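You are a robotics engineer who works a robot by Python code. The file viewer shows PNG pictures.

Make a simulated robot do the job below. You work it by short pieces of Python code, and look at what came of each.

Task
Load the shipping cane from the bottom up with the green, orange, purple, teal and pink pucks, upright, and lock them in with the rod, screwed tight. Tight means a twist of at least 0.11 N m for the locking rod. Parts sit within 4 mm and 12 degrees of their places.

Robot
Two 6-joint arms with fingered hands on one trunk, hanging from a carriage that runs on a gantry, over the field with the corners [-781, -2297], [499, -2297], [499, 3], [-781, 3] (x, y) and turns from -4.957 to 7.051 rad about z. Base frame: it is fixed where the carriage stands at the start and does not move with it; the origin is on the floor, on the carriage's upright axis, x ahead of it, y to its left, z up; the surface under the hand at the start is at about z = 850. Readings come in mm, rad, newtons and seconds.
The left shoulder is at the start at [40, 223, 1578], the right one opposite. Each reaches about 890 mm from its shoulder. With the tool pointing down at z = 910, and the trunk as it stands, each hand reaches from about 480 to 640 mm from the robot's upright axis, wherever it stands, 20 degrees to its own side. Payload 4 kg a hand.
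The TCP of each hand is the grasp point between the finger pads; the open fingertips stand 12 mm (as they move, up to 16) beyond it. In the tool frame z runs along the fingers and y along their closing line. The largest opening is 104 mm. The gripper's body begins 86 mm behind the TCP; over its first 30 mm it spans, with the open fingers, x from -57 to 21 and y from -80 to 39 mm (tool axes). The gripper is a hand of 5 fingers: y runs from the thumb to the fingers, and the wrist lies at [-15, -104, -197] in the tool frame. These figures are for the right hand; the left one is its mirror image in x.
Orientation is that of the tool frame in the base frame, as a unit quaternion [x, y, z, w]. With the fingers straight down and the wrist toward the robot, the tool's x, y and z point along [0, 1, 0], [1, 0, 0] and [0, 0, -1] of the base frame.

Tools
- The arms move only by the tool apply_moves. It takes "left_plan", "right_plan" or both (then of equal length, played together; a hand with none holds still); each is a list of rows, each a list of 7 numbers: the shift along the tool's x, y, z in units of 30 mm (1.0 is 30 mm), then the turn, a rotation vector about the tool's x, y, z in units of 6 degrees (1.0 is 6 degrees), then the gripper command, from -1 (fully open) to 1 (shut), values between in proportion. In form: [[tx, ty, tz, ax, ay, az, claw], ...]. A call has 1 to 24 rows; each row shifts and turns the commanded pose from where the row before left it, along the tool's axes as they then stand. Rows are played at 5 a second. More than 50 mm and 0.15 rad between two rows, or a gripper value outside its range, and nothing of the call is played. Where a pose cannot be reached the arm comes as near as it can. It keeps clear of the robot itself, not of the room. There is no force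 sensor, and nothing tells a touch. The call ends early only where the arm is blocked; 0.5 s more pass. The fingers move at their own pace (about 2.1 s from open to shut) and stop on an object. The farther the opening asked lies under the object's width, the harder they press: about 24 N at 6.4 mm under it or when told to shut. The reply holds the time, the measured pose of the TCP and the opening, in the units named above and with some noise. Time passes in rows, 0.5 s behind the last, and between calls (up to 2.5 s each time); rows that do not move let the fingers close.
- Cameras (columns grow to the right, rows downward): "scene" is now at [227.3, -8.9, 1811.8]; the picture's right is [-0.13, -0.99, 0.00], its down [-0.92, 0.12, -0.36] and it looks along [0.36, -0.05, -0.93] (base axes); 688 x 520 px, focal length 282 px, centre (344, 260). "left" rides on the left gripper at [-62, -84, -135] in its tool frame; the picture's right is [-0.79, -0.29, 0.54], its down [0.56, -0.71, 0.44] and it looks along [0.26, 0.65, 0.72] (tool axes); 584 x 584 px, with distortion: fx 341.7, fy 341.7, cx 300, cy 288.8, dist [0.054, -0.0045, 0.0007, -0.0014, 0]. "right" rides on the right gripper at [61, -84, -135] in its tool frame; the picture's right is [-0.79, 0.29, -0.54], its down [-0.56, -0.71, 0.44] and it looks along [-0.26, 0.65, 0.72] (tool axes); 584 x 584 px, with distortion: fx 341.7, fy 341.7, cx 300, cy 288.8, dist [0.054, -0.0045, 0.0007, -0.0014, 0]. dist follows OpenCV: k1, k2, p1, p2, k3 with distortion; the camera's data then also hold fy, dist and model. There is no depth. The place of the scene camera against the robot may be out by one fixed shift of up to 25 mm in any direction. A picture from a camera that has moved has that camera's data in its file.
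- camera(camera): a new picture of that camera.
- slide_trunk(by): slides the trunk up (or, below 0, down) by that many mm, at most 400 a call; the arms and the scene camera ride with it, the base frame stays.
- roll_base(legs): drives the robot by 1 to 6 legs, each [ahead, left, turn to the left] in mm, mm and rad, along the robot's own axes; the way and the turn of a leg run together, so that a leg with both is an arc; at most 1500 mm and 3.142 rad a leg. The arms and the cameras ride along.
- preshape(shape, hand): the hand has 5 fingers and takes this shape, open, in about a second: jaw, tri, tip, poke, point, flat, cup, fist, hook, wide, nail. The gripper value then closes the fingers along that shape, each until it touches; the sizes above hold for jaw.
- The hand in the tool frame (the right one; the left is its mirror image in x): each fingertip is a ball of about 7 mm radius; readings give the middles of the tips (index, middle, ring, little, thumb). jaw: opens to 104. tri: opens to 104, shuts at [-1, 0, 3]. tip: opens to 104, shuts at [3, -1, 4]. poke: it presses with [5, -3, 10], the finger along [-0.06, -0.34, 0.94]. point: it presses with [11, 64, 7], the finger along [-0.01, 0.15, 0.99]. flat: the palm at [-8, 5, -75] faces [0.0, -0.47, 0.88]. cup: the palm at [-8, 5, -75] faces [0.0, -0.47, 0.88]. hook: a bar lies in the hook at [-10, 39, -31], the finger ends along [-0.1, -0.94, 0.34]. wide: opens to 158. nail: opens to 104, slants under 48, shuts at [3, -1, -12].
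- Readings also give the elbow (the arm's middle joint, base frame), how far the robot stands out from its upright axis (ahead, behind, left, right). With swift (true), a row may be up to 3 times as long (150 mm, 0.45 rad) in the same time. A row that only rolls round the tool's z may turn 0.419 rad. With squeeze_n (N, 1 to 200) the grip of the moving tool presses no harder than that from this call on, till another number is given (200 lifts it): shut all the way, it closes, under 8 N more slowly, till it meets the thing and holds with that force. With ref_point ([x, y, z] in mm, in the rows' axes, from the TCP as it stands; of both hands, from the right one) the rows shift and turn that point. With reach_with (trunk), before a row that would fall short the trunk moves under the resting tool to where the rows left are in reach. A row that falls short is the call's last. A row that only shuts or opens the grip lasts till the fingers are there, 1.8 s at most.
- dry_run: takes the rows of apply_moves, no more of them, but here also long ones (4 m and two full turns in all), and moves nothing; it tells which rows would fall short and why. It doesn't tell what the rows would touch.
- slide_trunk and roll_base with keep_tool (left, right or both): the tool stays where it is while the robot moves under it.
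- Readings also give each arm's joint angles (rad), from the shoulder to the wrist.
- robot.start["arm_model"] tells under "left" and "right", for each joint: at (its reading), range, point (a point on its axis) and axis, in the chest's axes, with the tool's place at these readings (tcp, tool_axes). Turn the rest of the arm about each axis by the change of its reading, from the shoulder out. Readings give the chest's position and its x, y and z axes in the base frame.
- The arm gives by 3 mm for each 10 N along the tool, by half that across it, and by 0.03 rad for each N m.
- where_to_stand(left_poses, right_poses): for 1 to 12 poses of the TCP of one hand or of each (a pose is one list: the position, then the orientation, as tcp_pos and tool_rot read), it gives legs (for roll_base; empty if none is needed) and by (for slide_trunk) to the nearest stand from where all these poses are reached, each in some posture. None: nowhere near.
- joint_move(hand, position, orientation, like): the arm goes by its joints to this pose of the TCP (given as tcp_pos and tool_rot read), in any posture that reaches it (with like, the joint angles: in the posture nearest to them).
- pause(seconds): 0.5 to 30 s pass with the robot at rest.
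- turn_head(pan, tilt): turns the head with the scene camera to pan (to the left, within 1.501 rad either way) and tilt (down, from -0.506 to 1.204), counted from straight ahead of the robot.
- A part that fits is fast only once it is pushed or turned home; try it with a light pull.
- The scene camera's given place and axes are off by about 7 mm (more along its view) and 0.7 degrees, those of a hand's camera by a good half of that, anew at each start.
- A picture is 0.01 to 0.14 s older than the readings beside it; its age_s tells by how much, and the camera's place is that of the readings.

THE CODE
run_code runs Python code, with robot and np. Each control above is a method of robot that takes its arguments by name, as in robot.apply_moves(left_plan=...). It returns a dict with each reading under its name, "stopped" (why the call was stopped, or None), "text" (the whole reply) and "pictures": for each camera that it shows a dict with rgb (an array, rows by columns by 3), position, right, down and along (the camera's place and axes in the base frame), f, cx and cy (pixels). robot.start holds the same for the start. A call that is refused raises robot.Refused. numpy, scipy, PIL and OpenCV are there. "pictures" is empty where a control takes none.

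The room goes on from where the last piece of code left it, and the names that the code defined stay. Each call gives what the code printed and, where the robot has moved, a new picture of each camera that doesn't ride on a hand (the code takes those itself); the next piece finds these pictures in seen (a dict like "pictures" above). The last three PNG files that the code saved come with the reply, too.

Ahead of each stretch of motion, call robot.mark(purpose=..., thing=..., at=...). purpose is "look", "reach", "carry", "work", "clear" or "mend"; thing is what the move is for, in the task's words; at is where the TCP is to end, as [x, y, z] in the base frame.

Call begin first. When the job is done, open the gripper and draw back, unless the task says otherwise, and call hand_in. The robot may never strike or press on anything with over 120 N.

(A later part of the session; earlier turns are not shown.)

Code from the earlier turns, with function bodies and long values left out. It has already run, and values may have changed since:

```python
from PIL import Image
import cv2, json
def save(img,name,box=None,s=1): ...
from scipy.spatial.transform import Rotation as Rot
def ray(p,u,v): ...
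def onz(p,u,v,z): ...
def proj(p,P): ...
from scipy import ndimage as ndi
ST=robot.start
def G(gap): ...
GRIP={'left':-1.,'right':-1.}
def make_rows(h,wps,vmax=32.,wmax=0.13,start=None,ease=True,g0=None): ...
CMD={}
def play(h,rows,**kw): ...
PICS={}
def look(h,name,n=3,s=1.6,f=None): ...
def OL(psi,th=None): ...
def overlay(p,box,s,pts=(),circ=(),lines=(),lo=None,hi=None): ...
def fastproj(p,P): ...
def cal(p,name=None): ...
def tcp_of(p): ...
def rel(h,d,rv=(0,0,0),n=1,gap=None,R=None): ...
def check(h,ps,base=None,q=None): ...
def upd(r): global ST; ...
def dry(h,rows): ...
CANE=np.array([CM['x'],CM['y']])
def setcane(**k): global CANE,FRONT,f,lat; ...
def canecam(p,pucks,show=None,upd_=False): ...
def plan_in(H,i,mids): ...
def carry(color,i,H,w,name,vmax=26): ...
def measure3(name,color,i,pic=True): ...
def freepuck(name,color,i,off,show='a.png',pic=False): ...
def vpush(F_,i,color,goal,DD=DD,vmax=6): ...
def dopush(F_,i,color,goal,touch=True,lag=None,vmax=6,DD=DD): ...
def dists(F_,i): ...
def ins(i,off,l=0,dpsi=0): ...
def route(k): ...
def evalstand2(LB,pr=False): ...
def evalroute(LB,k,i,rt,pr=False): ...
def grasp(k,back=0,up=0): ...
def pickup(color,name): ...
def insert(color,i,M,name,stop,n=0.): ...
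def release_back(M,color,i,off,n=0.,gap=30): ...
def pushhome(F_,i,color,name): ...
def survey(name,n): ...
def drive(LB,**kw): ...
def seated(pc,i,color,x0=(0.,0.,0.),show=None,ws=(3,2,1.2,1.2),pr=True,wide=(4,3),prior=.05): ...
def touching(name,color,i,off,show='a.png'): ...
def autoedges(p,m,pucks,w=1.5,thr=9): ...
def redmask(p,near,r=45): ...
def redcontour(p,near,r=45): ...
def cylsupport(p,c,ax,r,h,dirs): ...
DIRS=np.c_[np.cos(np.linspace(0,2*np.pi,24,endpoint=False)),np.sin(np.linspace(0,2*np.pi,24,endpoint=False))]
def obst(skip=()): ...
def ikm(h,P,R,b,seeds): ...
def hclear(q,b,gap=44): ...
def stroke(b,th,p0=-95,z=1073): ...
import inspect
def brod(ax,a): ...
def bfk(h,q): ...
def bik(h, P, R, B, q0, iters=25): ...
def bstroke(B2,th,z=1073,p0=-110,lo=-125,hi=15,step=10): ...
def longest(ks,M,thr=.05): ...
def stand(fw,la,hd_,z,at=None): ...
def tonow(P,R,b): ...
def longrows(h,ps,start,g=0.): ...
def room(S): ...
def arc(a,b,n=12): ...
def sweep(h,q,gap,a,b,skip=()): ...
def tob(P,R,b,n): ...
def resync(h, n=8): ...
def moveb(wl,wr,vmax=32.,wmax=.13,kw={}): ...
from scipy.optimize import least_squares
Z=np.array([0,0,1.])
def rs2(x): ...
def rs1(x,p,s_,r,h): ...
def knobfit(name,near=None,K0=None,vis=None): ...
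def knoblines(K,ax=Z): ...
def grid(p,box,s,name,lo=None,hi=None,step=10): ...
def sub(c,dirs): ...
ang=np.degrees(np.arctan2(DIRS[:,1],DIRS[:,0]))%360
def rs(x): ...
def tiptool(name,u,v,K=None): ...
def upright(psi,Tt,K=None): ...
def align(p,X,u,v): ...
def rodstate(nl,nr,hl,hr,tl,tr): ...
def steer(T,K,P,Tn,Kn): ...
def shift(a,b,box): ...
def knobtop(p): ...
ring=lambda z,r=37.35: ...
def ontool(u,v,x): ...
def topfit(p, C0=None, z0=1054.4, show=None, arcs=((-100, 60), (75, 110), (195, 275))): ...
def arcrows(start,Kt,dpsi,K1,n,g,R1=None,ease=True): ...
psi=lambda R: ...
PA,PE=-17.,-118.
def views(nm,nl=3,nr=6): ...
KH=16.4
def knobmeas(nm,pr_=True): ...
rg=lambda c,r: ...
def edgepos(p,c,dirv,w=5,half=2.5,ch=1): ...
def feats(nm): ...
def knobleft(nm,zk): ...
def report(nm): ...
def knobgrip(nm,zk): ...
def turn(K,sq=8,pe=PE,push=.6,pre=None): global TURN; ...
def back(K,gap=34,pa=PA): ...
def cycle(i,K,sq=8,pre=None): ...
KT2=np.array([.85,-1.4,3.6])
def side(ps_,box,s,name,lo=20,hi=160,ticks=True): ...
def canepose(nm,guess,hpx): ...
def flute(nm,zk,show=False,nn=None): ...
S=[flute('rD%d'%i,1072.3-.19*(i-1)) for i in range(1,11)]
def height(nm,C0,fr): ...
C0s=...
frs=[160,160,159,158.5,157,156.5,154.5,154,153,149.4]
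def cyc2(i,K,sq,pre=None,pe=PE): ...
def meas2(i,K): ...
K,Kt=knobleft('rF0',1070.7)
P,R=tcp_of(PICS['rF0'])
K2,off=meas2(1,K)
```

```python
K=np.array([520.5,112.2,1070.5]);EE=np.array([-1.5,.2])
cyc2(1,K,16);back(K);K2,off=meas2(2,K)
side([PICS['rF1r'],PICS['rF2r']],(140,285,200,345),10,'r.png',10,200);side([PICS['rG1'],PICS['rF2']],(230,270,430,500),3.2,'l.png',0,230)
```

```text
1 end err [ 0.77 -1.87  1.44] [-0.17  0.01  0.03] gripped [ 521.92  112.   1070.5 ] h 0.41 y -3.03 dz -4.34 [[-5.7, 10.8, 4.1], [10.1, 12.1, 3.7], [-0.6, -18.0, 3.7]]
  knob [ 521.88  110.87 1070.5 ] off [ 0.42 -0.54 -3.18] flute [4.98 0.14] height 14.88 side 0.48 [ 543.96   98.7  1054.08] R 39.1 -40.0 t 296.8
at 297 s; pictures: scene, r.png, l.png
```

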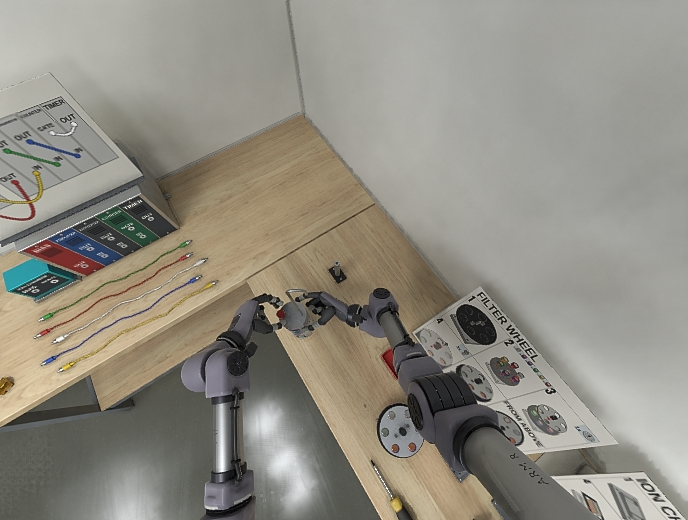

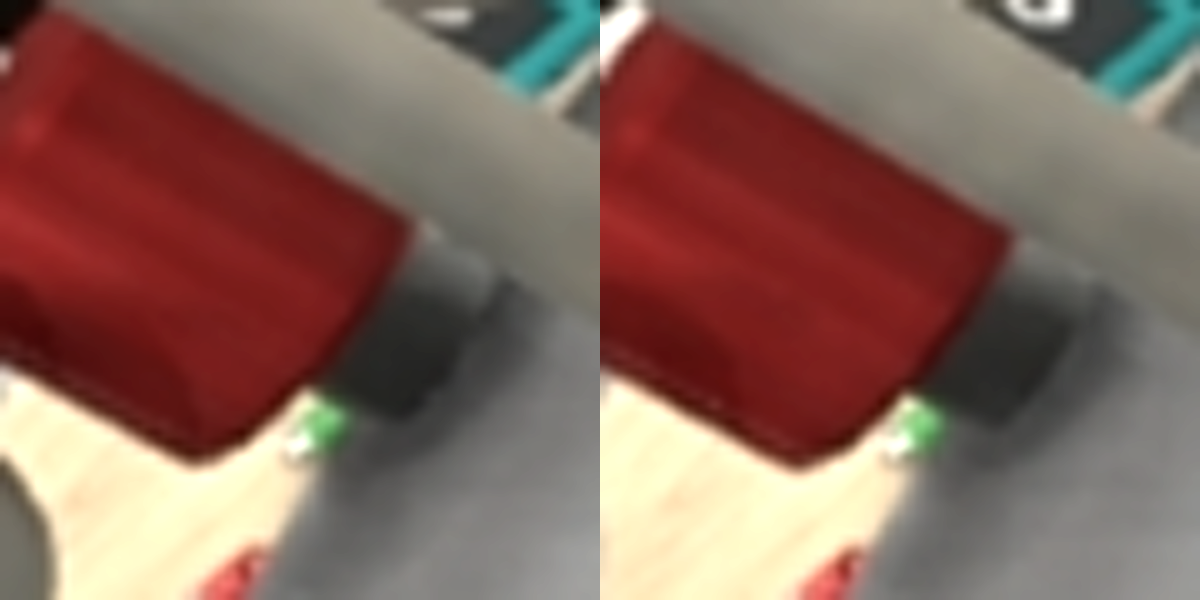

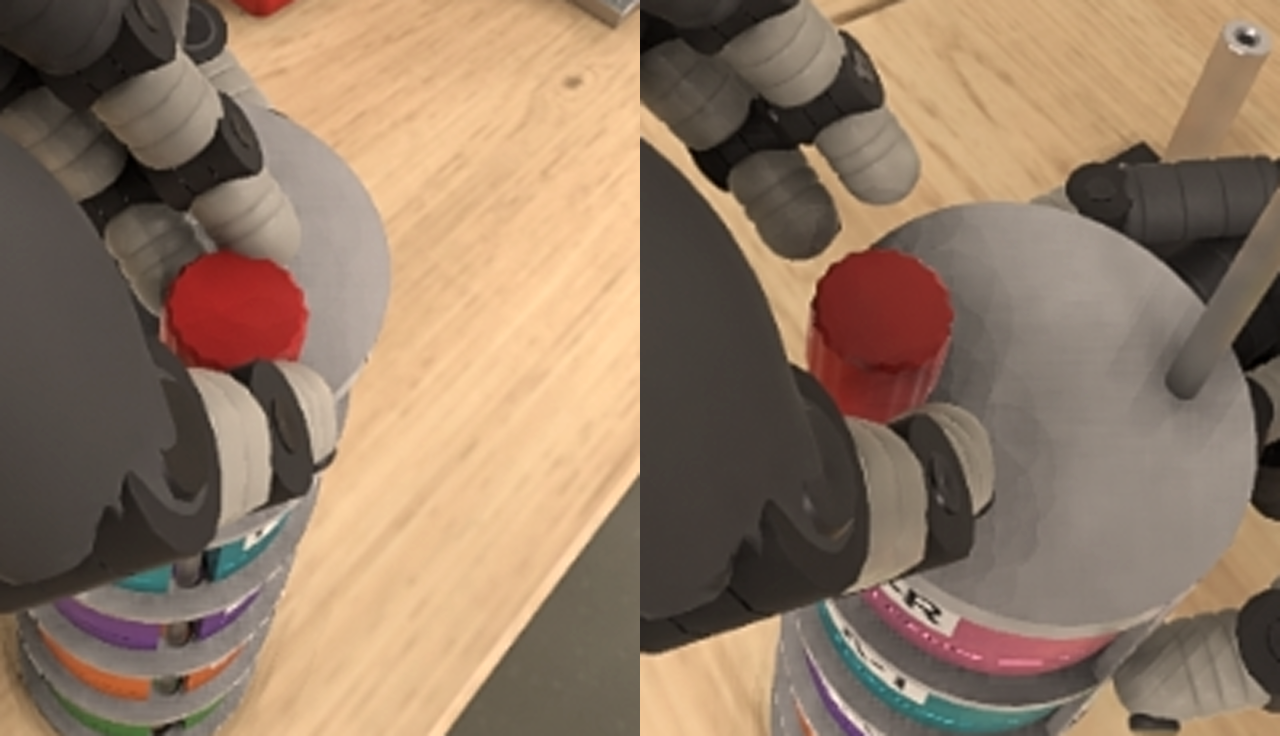

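```python
K=np.array([521.2,111.5,1070.3]);EE=np.array([-.6,-.4])
cyc2(2,K,16,pre=np.array([.3,-.4,-2.]),pe=-109.);back(K+[0,0,-.6]);K2,off=meas2(3,K)
side([PICS['rF2r'],PICS['rF3r']],(140,285,200,345),10,'r.png',10,200);side([PICS['rG2'],PICS['rF3']],(230,270,430,500),3.2,'l.png',0,230)
```

```text
2 end err [-0.16 -1.06  0.63] [ 0.09 -0.09 -0.22] gripped [ 522.06  117.24 1070.3 ] h -4.51 y -3.10 dz -3.54 [[-6.0, 8.6, 1.9], [9.7, 12.4, 3.3], [-1.4, -14.9, 2.2]]
  knob [ 520.1   113.07 1070.3 ] off [-0.41  1.54 -0.87] flute [16.46  0.15] height 15.13 side 0.68 [ 542.76   98.7  1054.18] R 38.7 -39.2 t 305.2
at 305 s; pictures: scene, r.png, l.png
```

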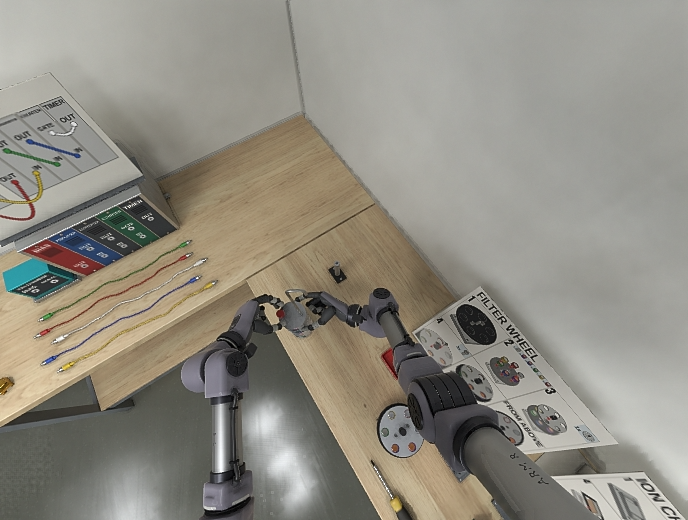

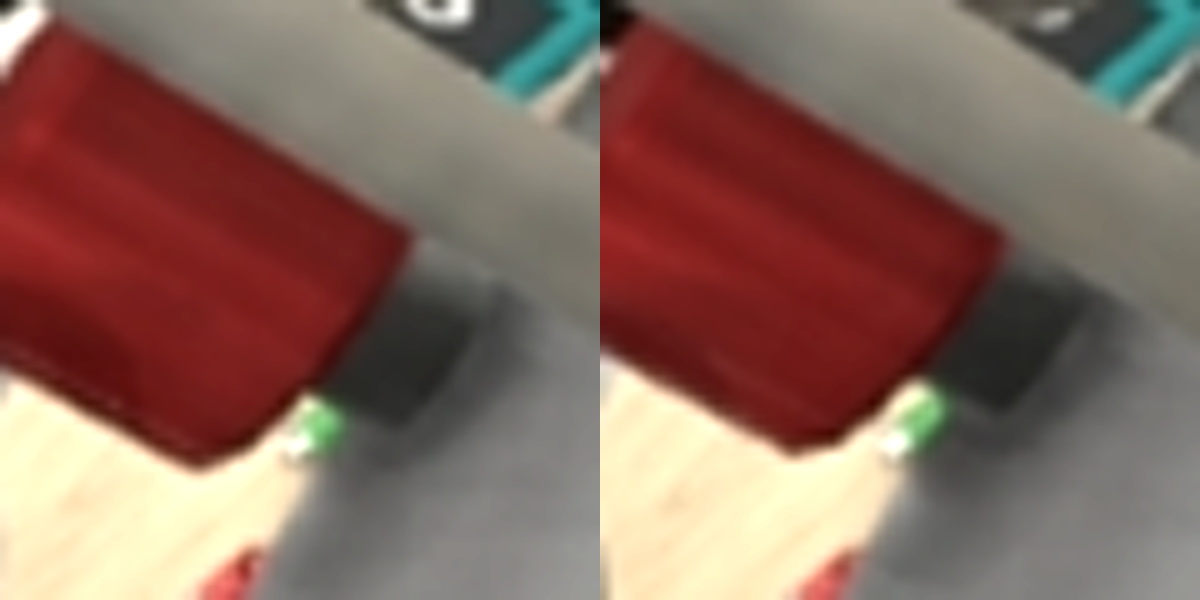

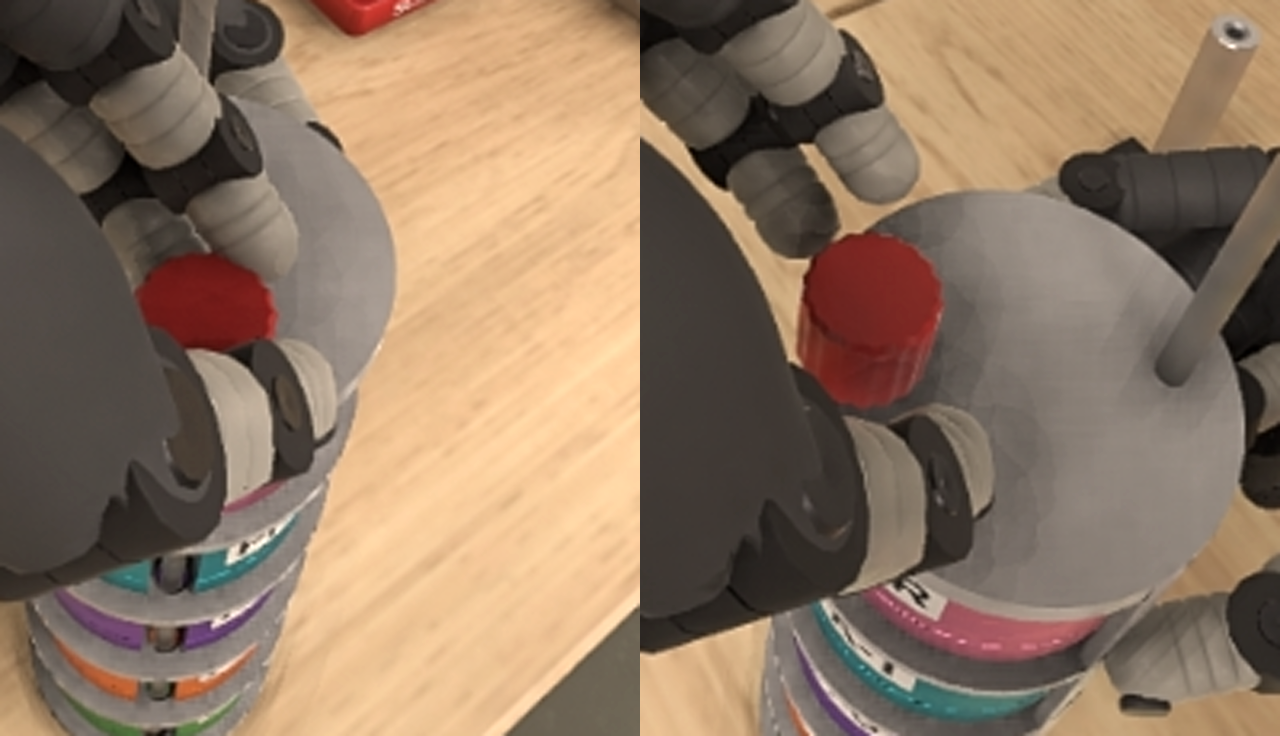

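```python
def frontang(nm):
    # cane heading from the wall's facet lines is read from the right picture as a pixel shift; here by the handle's edges in the left picture is not possible, so use the right camera
    p=PICS[nm+'r'];return shift(PICS['rF3r'],p,(180,375,270,430)),shift(PICS['rF3r'],p,(195,305,240,335))
K=np.array([520.3,112.9,1070.0]);P,R=tcp_of(PICS['rF3']);KT3=KT2+1.2*np.array([-np.sin(np.radians(50)),0,np.cos(np.radians(50))])
off=K-(P+R@KT3);print(off)
rows=rel('left',off,(0,0,0),1)+[[0,0,0,0,0,0,1.]];assert 'every row' in dry('left',rows)
play('left',rows,squeeze_n=20)
def m3(nm):
    a=look('left',nm,6,None);b=look('right',nm+'r',5,None);kg=knobgrip(nm,1070.);P,R=tcp_of(a)
    global knobleft
    kl=knobleft;knobleft=lambda n_,z_:(kg[0],None)
    fl=flute(nm,1070.,nn=18);knobleft=kl
    print(nm,'psi %.1f'%psi(R),'knob',kg[0],kg[2],'flute',np.round(fl,2),'cane px',*frontang(nm),np.array(ST['left_fingertips'])[[0,1,4]].tolist())
m3('rH0')
for j in (1,2,3):
    P0,R0=CMD['left'];rows,ps=arcrows(CMD['left'],KT2,-14.,P0+R0@KT2,2,1.);assert 'every row' in dry('left',rows)
    play('left',rows,squeeze_n=20);CMD['left']=ps[-1];m3('rH%d'%j)
side([PICS['rH%dr'%j] for j in range(4)],(115,265,205,365),4,'r.png',10,200);side([PICS['rH%d'%j] for j in range(4)],(262,315,342,405),4.5,'l.png',0,220)
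```

```text
[-1.35  1.72 -1.17]
rH0 psi -16.9 knob [ 519.78  113.12 1070.  ] h 1.51 y -0.41 dz -3.60 flute [14.78  0.1 ] cane px [-0.05 -0.01] [0.05 0.03] [[-7.3, 13.9, 4.0], [9.7, 14.9, 3.2], [0.6, -14.7, 2.7]]
rH1 psi -30.8 knob [ 519.12  112.08 1070.  ] h 1.54 y -1.93 dz -3.18 flute [16.72  0.09] cane px [-0.28  0.45] [-0.47 -0.04] [[-7.2, 13.6, 4.1], [9.9, 14.0, 3.2], [-1.3, -15.6, 3.2]]
rH2 psi -44.7 knob [ 519.12  112.86 1070.  ] h 0.67 y -1.79 dz -3.57 flute [14.4   0.09] cane px [-1.19  1.13] [-2.02  0.91] [[-7.2, 13.6, 4.1], [10.1, 12.4, 2.5], [-1.3, -15.6, 3.2]]
rH3 psi -58.9 knob [ 517.24  115.16 1070.  ] h -2.10 y -2.50 dz -3.38 flute [13.12  0.13] cane px [-1.01  1.33] [-4.57  2.33] [[-5.9, 10.4, 3.7], [10.1, 12.7, 3.5], [-1.1, -15.4, 3.5]]
at 310 s; pictures: scene, r.png, l.png
```

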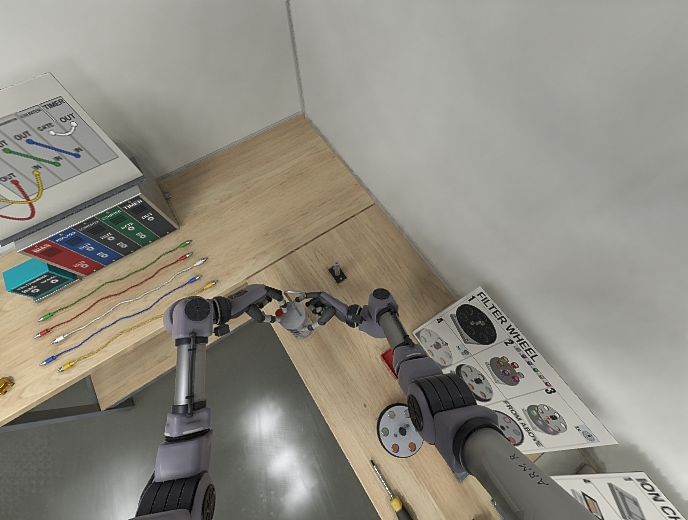

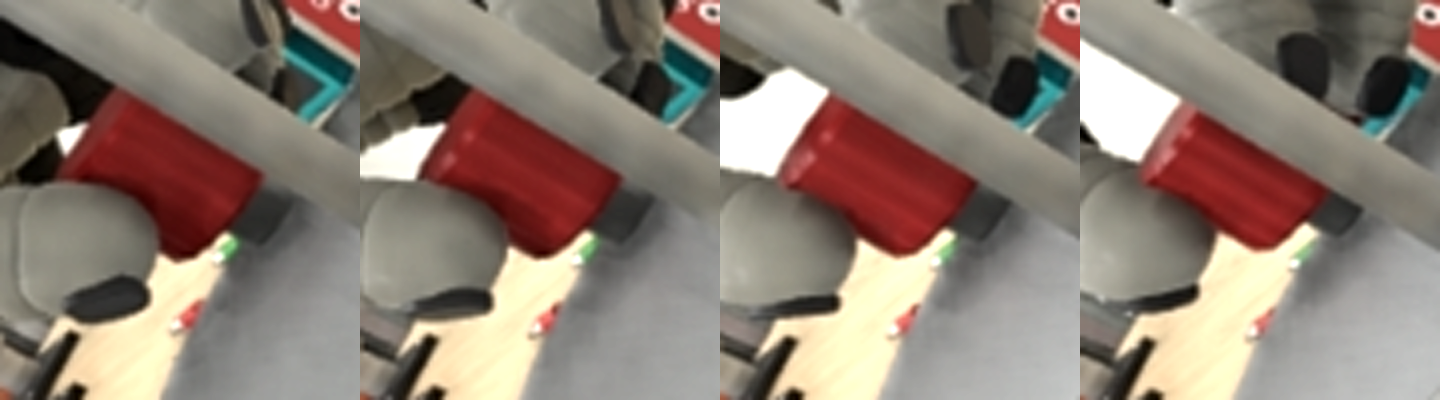

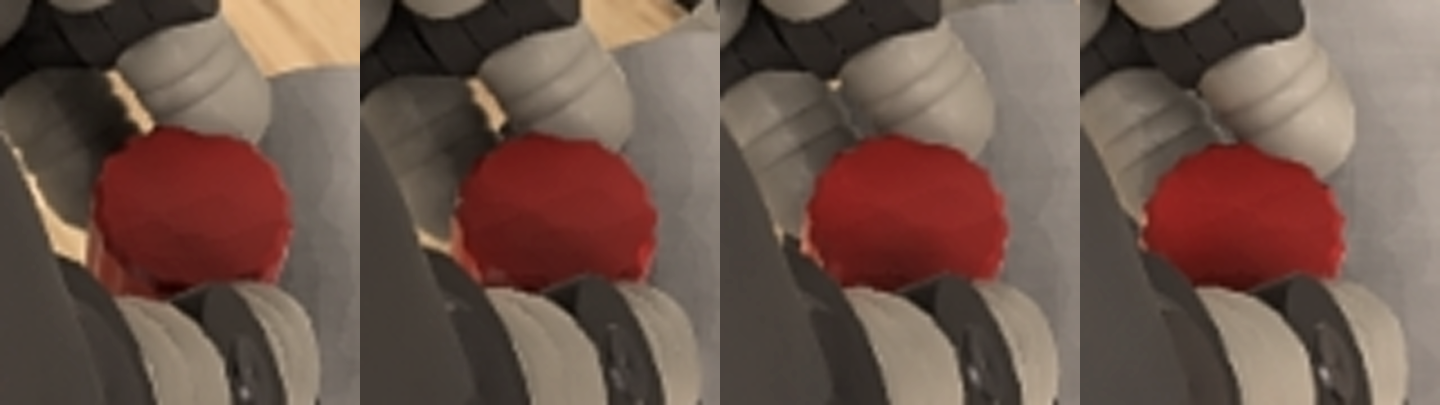

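```python
def camdelta(a,b,mask,show=None):
    """small rigid motion of the camera from picture a to b, from static background; returns base-frame rotation (rad), shift (mm)"""
    ga=cv2.cvtColor(a['rgb'],cv2.COLOR_RGB2GRAY);gb=cv2.cvtColor(b['rgb'],cv2.COLOR_RGB2GRAY)
    gb=np.clip(gb.astype(float)*ga[mask>0].mean()/gb[mask>0].mean(),0,255).astype(np.uint8)
    p0=cv2.goodFeaturesToTrack(ga,400,.004,6,mask=mask);p1,st,er=cv2.calcOpticalFlowPyrLK(ga,gb,p0,None,winSize=(15,15),maxLevel=2,criteria=(3,50,1e-3))
    pb,_,_=cv2.calcOpticalFlowPyrLK(gb,ga,p1,None,winSize=(15,15),maxLevel=2,criteria=(3,50,1e-3));ok=(st[:,0]>0)&(np.linalg.norm((pb-p0)[:,0],axis=1)<.1);p0=p0[ok,0];p1=p1[ok,0]
    pc=cal(a);X=[]
    for uv in p0:
        d=ray(pc,*uv);t=(851-pc['position'][2])/d[2] if d[2]<-.05 else 1100.;X.append(pc['position']+d*min(t,1100.))
    X=np.array(X);P,R=tcp_of(a);u0=fastproj(pc,X)
    def res(x):
        D=Rot.from_rotvec(x[:3]).as_matrix();Y=(X-P-x[3:])@D+P
        return np.r_[((fastproj(pc,Y)-u0)-(p1-p0)).ravel(),x[3:]*.05]
    s=least_squares(res,np.zeros(6),loss='cauchy',f_scale=.1,x_scale=[.001]*3+[1]*3)
    if show:
        im=a['rgb'].copy()
        for q0,q1 in zip(p0,p1): cv2.line(im,tuple(q0.astype(int)),tuple((q0+(q1-q0)*8).astype(int)),(0,255,0),1)
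        save(im,show,None,1.6)
    return s.x[:3],s.x[3:],len(p0),np.median(np.abs(s.fun))
mk=np.zeros((584,584),np.uint8)
for poly in ([(215,10),(575,10),(575,185),(400,175),(340,215),(285,250),(255,245),(200,170),(150,100)],[(8,400),(130,400),(145,420),(225,440),(232,490),(330,500),(420,555),(500,535),(515,470),(570,540),(570,576),(8,576)]): cv2.fillPoly(mk,[np.array(poly)],255)
for a_,b_ in (('rF0r','rG0r'),('rF1r','rG1r'),('rF2r','rG2r'),('rF2r','rF3r'),('rF3r','rH0r'),('rF3r','rH1r'),('rF3r','rH2r'),('rF3r','rH3r')):
    rv,t,n_,e=camdelta(PICS[a_],PICS[b_],mk,'r.png' if b_=='rH3r' else None);print(a_,b_,'rot mrad',np.round(rv*1000,2),'shift',np.round(t,2),n_,round(e,3),'-> Mz %.3f'%(rv[2]/.03))
```

```text
rF0r rG0r rot mrad [-1.77  0.75 -2.  ] shift [0.11 0.03 0.08] 58 0.099 -> Mz -0.067
rF1r rG1r rot mrad [-0.19  0.55 -3.39] shift [ 0.26  0.3  -0.16] 64 0.072 -> Mz -0.113
rF2r rG2r rot mrad [ 0.8  -1.23 -8.65] shift [1.05 0.99 0.49] 62 0.08 -> Mz -0.288
rF2r rF3r rot mrad [ 0.7  -0.27 -0.25] shift [ 0.07 -0.02 -0.15] 108 0.043 -> Mz -0.008
rF3r rH0r rot mrad [-0.08 -0.07  0.09] shift [0.13 0.08 0.06] 122 0.03 -> Mz 0.003
rF3r rH1r rot mrad [ 0.09  0.15 -2.42] shift [-0.55  0.42 -0.08] 103 0.06 -> Mz -0.081
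rF3r rH2r rot mrad [ 0.53  0.59 -3.15] shift [-0.5   1.05 -0.66] 109 0.083 -> Mz -0.105
rF3r rH3r rot mrad [-0.14  0.64 -5.3 ] shift [-1.03  0.94 -0.75] 94 0.064 -> Mz -0.177
at 310 s; pictures: r.png
```

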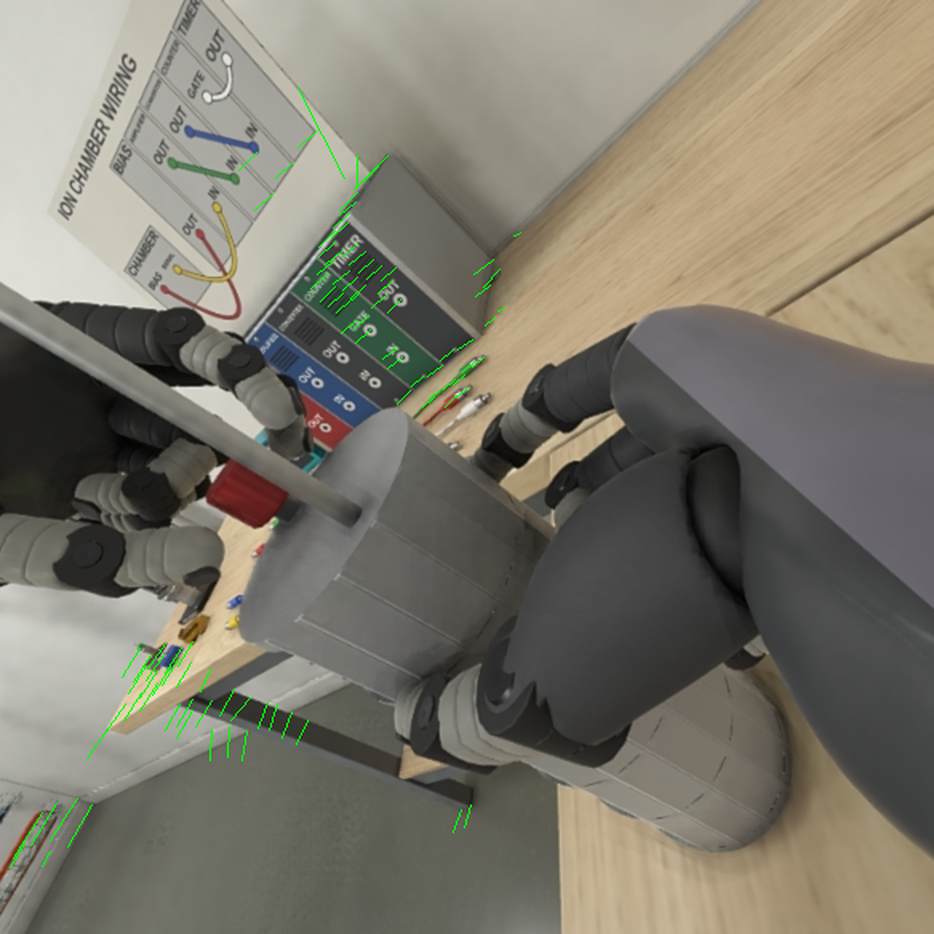

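```python
a0=look('left','rJ0',12,None);b0=look('right','rJ0r',8,None);t0_=robot.camera(camera='left')['pictures']['left']
play('left',[[0,0,0,0,0,0,G(34)]]);print(ST['time'],np.array(ST['left_fingertips'])[[0,1,4]].tolist())
a1=look('left','rJ1',12,1.6);b1=look('right','rJ1r',8,None)
rv,t,n_,e=camdelta(b1,b0,mk);print('right under load',np.round(rv*1000,2),np.round(t,2))
print(np.round(flute('rJ1',1070.,nn=18),2),knobleft('rJ1',1070.))
```

```text
312.3 [[-7.9, 24.5, 3.8], [10.1, 24.2, 3.6], [-0.3, -26.2, 2.2]]
right under load [ 0.52  1.69 -5.02] [-1.74  1.55 -0.77]
[5.41 0.14] (array([ 517.35,  117.59, 1070.  ]), array([ 4.72, -1.99,  0.03]))
at 312 s; pictures: scene, l.png
```

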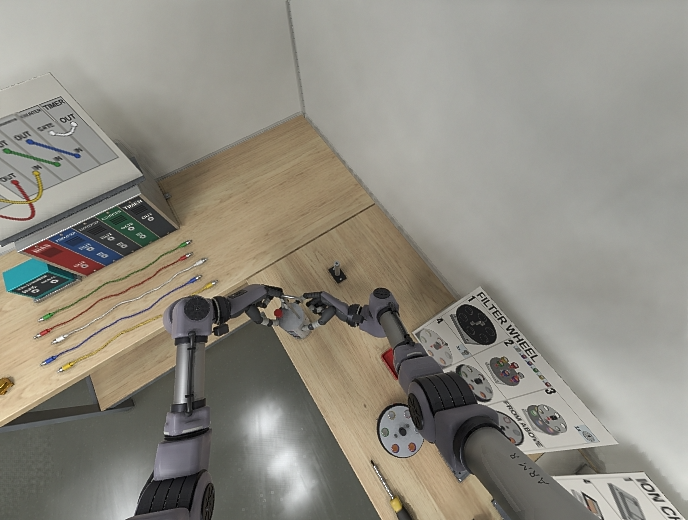

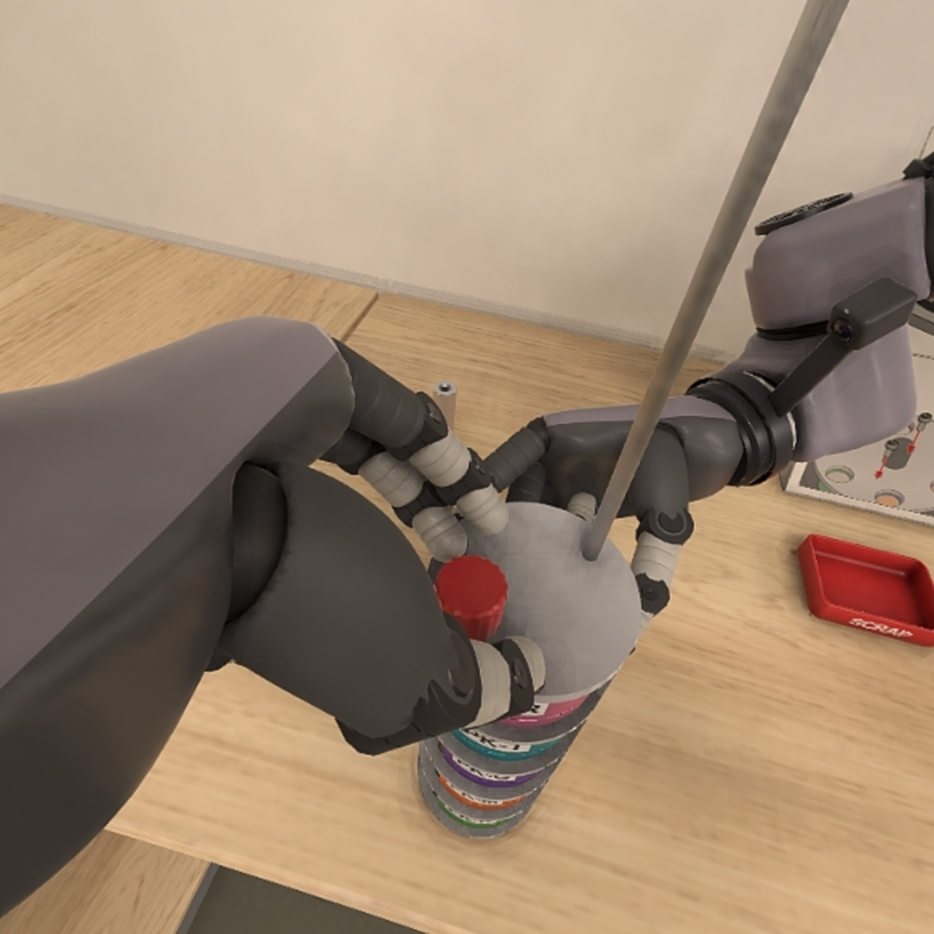

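```python
print(ST['right_fingertips'],ST['right_finger_gap'])
side([PICS['rH3'],PICS['rJ0'],PICS['rJ1']],(240,120,530,560),1.9,'l.png',0,240)
side([PICS['rH0r'],PICS['rH3r'],PICS['rJ1r']],(0,150,584,584),1.,'r.png',0,240)
save(PICS['rJ1r']['rgb'],'s.png',None,1.6)
```

```text
[[8.9, 35.1, 3.8], [-9.5, -3.8, -59.3], [-27.1, -3.9, -65.8], [-42.5, -7.0, -70.3], [-0.5, -34.7, 3.0]] 58.6
at 312 s; pictures: l.png, r.png, s.png
```

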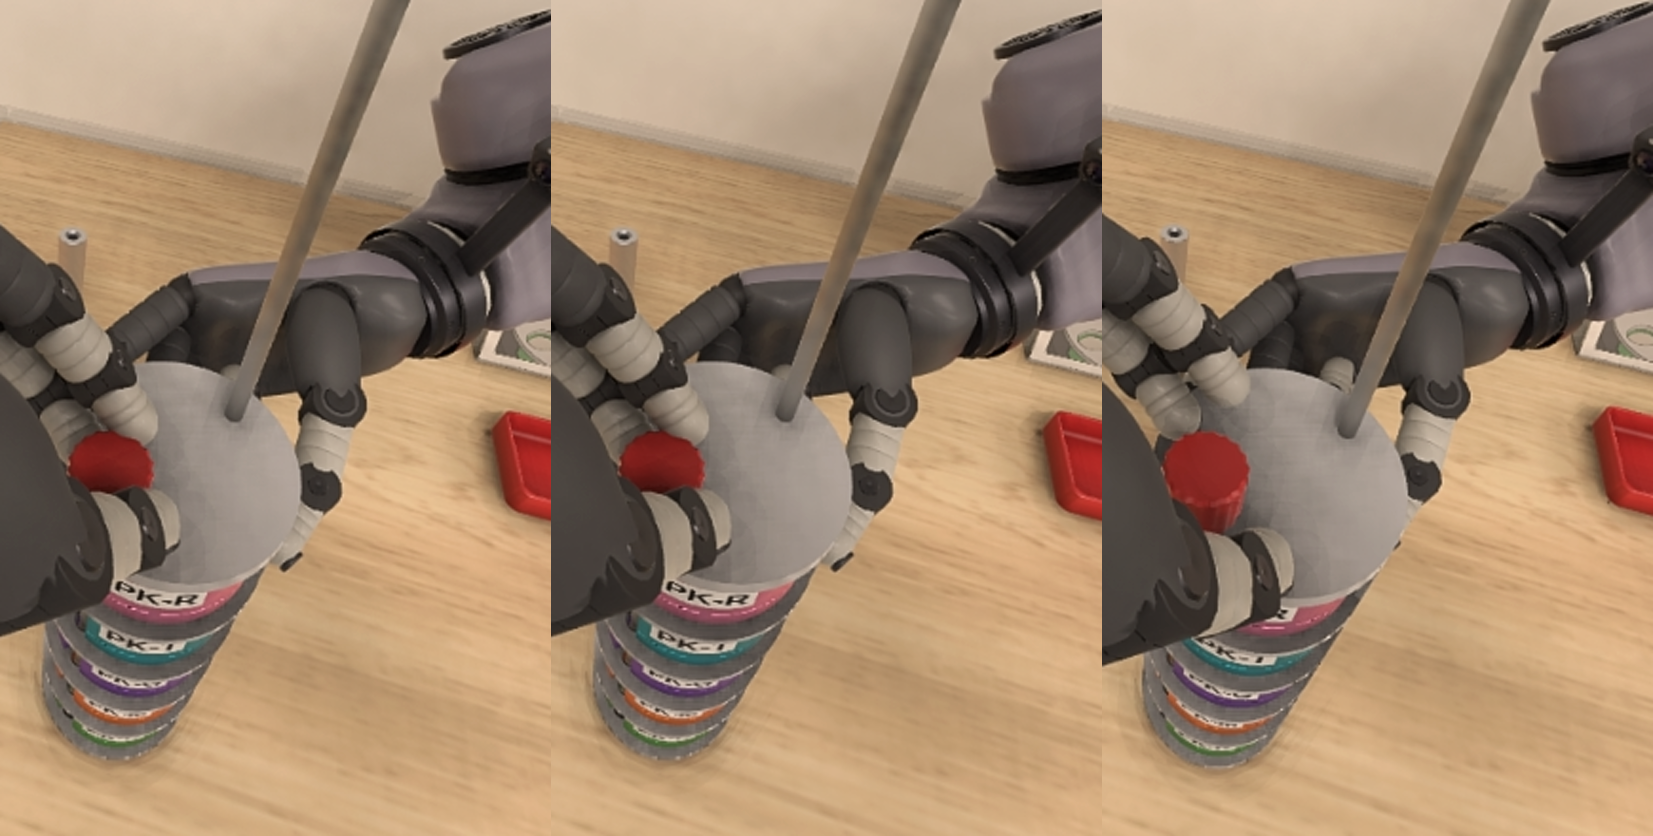

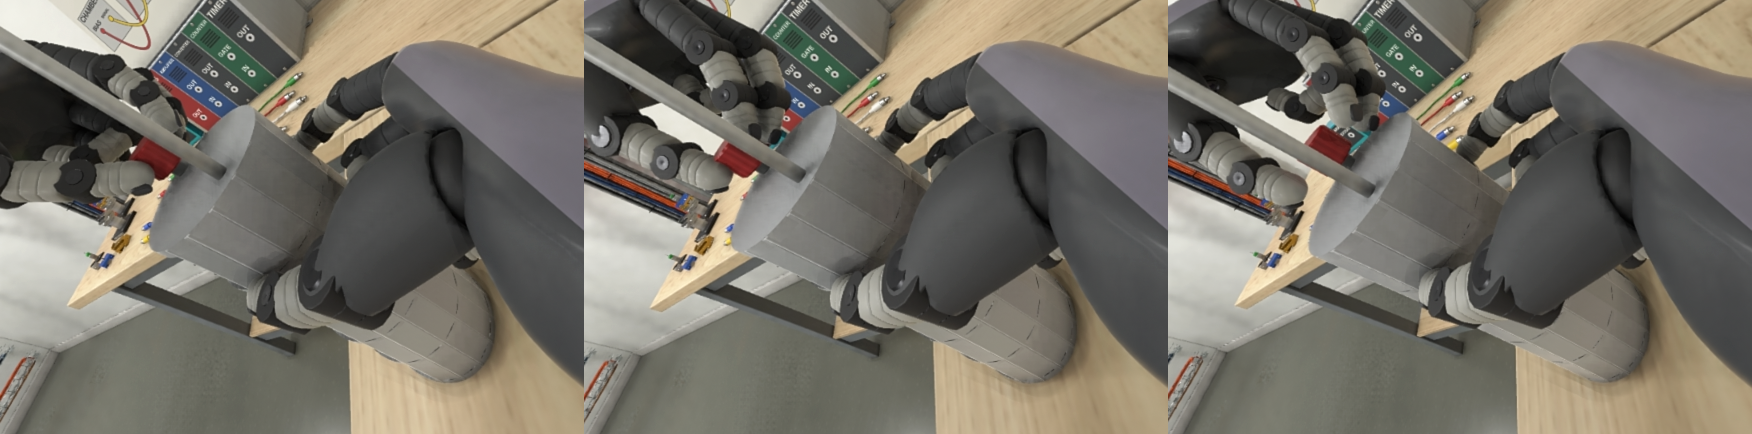

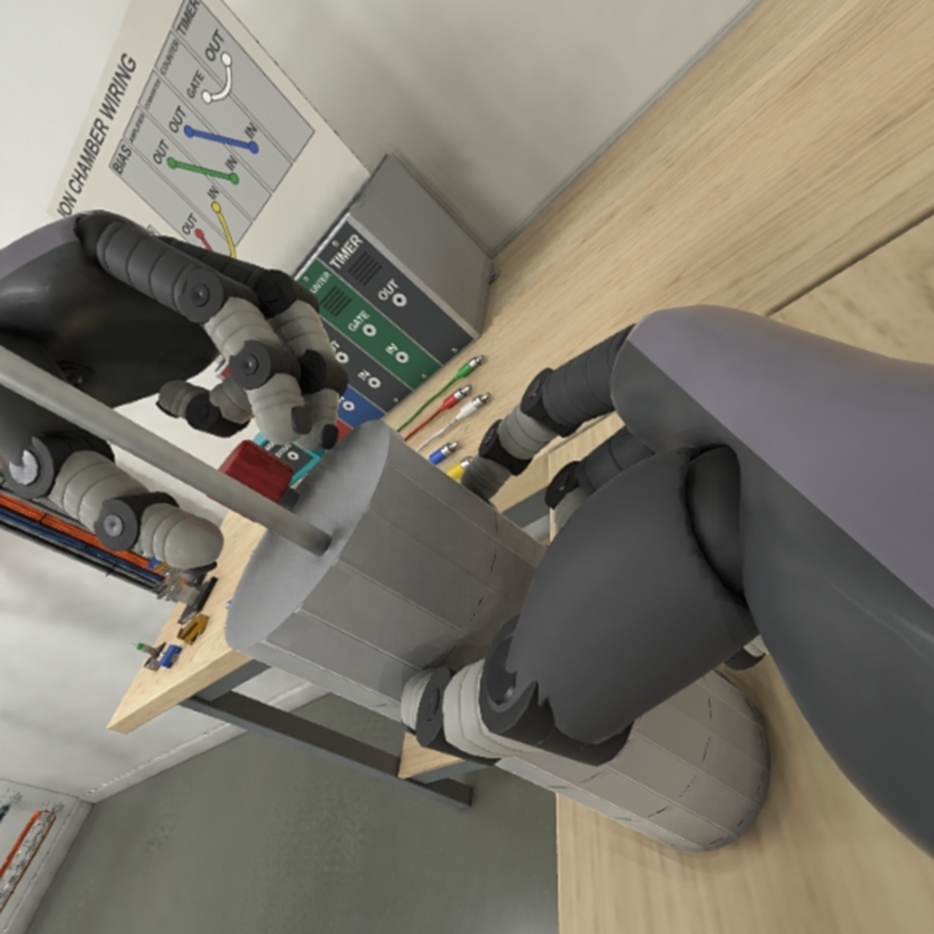

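```python
def canepose2(nm,guess,hpx,arcs):
    pl=cal(PICS[nm]);x,n_,e=topfit(pl,C0=guess,z0=1055.,arcs=arcs);H=onz(pl,*hpx,x[2]);K=knobleft(nm,x[2]+15.3)[0]
    print(nm,'top',x,n_,round(e,2),'handle',H,'front by handle %.1f'%np.degrees(np.arctan2(*(x-H)[1::-1])),'by knob %.1f'%np.degrees(np.arctan2(*(K-x)[1::-1])),'knob-handle %.1f'%np.degrees(np.arctan2(*(K-H)[1::-1])));return x,H,K
pl=cal(PICS['rJ1']);H0=onz(pl,369.5,346.3,1055);K0=knobleft('rJ1',1070.3)[0];g=(H0[:2]+K0[:2])/2;print(H0,K0,g)
x,H,Kk=canepose2('rJ1',g,(369.5,346.3),((-150,-60),(-25,50)))
Image.fromarray(overlay(pl,(240,290,420,540),4,lines=[rg(x,37.35),rg(H,3.5),rg(np.r_[x[:2],857],37.35),rg(np.r_[x[:2],934.8],37.35)])).save('l.png')
print('right view',topfit(cal(PICS['rJ1r']),C0=x[:2]+[0,1],z0=1054.3,arcs=((-100,50),(195,275))))
ml=np.zeros((584,584),np.uint8)
for poly in ([(5,100),(400,170),(385,240),(300,250),(290,225),(225,195),(160,185),(5,232)],[(430,340),(490,300),(578,320),(578,578),(10,578),(130,440),(215,490),(250,535),(335,535),(395,430)]): cv2.fillPoly(ml,[np.array(poly)],255)
rv,t,n_,e=camdelta(PICS['rJ1'],PICS['rJ0'],ml,'s.png');print('left under load: rot mrad',np.round(rv*1000,2),'shift',np.round(t,2),n_,e,'Mz',rv[2]/.03)
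```

```text
[ 556.18   80.03 1055.  ] [ 517.17  117.58 1070.3 ] [536.68  98.8 ]
rJ1 top [ 533.01   99.85 1059.82] 72 0.32 handle [ 552.52   80.83 1059.82] front by handle 135.7 by knob 136.4 knob-handle 136.0
right view (array([ 536.4 ,   99.6 , 1053.36]), np.int64(100), np.float64(0.21037357622201336))
left under load: rot mrad [ 0.07 -0.14  6.28] shift [ 1.03 -0.54  1.77] 228 0.0856694581095212 Mz 0.20939646802385814
at 312 s; pictures: l.png, s.png
```

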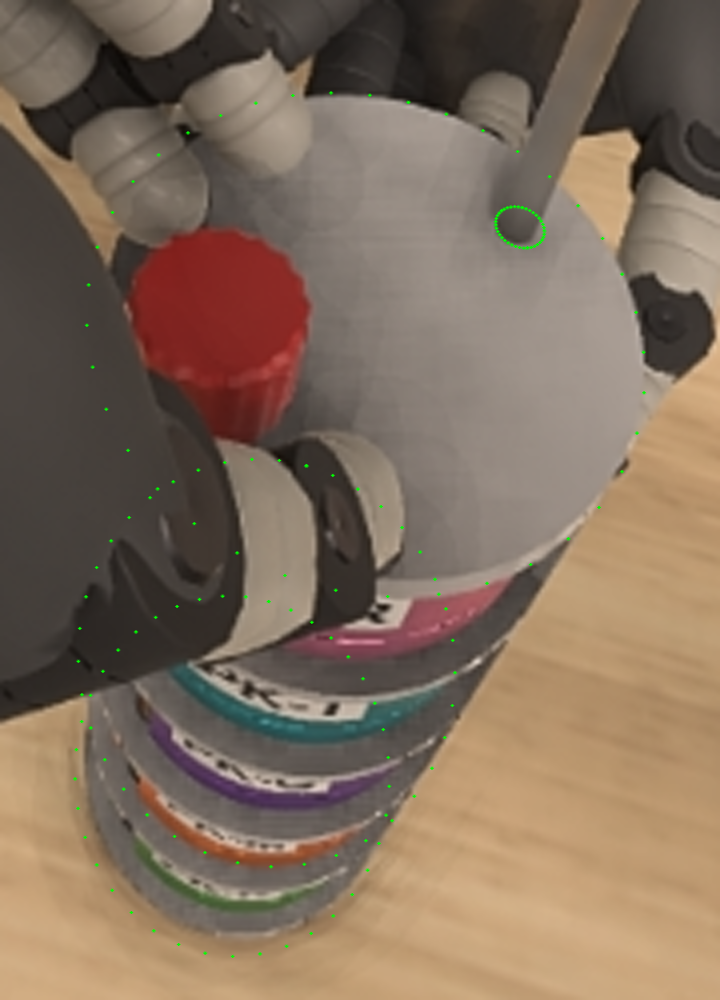

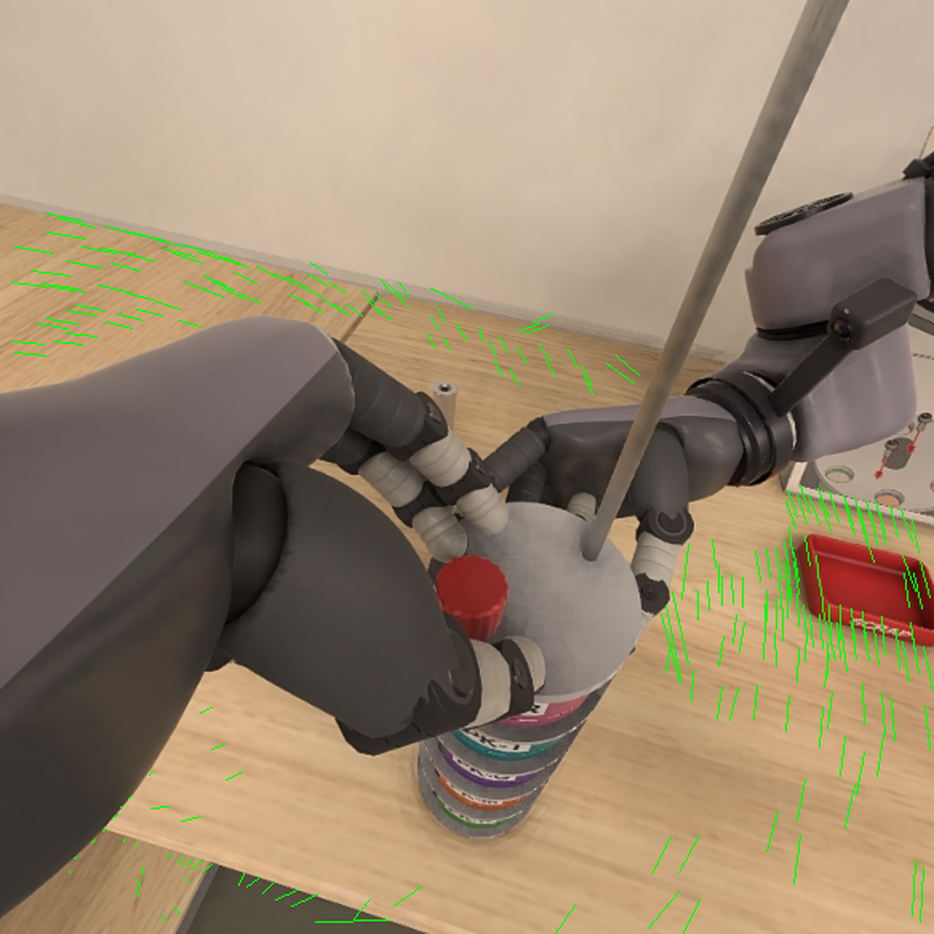

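```python
print(list(PICS)[:30]);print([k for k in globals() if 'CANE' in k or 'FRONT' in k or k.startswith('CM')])
s0=robot.start['pictures']['scene'];uv=proj(s0,np.array([550,92,1054.]))[0];print(uv)
b=(int(uv[0]-50),int(uv[1]-70),int(uv[0]+70),int(uv[1]+70));grid(s0,b,6,'s.png',0,255)
```

```text
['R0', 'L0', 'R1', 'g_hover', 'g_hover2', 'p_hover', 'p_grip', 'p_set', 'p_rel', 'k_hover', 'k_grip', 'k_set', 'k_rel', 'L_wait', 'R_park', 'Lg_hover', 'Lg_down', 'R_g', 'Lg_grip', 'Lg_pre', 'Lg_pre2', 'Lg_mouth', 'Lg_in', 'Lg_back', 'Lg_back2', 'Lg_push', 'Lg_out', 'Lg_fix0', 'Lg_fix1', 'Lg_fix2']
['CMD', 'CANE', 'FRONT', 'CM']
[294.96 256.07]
at 312 s; pictures: s.png
```

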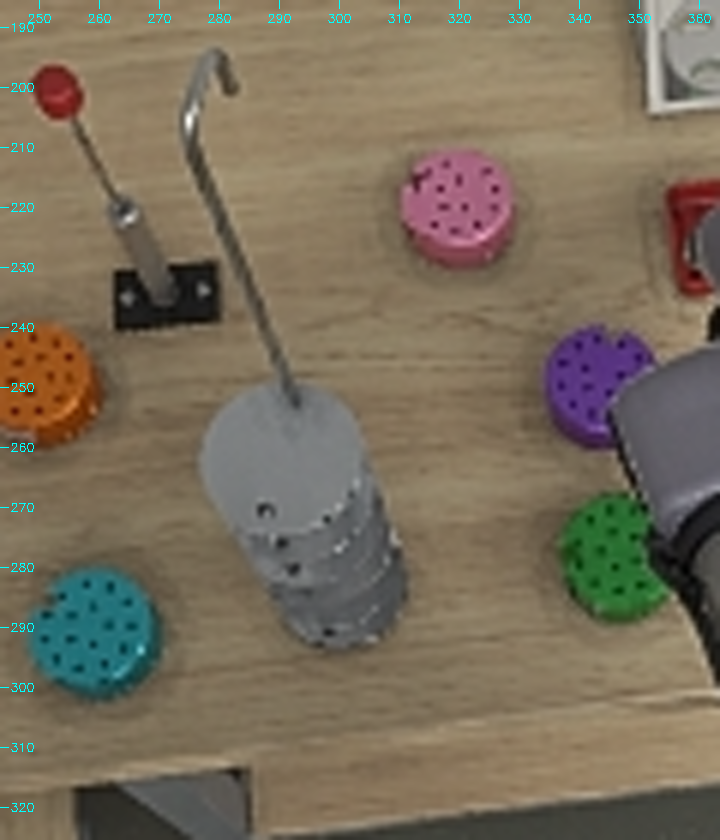

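```python
a_=onz(s0,287.7,270.8,1054.4);b_=onz(s0,292.6,252.4,1054.4);print(a_,b_,np.degrees(np.arctan2(*(a_-b_)[1::-1])))
for nm in ('L_wait','Lg_pre','Lg_pre2'):
    try: print(nm);canecam(PICS[nm],[])
    except Exception as e: print(e)
```

```text
[ 507.45  115.37 1054.4 ] [ 562.22   97.95 1054.4 ] 162.35481251759717
L_wait
cane {'x': 547.82, 'y': 93.93, 'z0': 855.92} n 223 med res 0.10
cane {'x': 547.81, 'y': 93.95, 'z0': 855.93, 'front': 161.19} n 219 med res 0.10
Lg_pre
cane {'x': 548.37, 'y': 94.37, 'z0': 856.64} n 8 med res 0.01
cane {'x': 532.37, 'y': 83.46, 'z0': 867.33, 'front': 160.95} n 7 med res 0.04
Lg_pre2
cane {'x': 547.98, 'y': 93.8, 'z0': 857.82} n 238 med res 0.11
cane {'x': 547.98, 'y': 93.83, 'z0': 857.83, 'front': 161.2} n 239 med res 0.10
at 312 s; pictures: none, as the robot has not moved
```

```python
CN=np.array([536.5,99.2]);FR=136.
CANEo=CANE.copy();setcane_src=inspect.getsource(setcane);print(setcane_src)
P0,R0=CMD['left'];e_=np.array([np.cos(np.radians(128)),np.sin(np.radians(128))])
Pf=np.r_[CN+e_*125,1112.];wl=[(P0-R0[:,2]*30,R0,44),(Pf,OL(-50,45),60)]
rows,ps=make_rows('left',wl,28,.13,CMD['left']);print(len(rows),check('left',ps))
rr=[[0,0,0,0,0,0,-1.]]*len(rows)
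t=robot.dry_run(left_plan=rows,right_plan=rr)['text'];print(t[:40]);assert 'every row' in t
robot.mark(purpose='clear',thing='locking rod',at=[float(v) for v in Pf])
upd(robot.apply_moves(left_plan=rows,right_plan=rr));CMD['left']=ps[-1];GRIP['left']=rows[-1][6];GRIP['right']=-1.
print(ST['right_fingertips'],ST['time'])
a=look('left','rK0',6,1.6);b=look('right','rK0r',6,1.6)
```

```text
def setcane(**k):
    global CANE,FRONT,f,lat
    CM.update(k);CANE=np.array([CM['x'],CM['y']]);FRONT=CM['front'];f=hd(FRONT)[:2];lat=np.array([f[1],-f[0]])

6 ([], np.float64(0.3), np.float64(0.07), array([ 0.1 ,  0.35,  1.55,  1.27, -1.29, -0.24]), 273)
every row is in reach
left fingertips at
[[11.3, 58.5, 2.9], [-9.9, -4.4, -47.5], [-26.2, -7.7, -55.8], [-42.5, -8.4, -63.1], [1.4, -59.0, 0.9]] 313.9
at 314 s; pictures: scene, l.png, r.png
```

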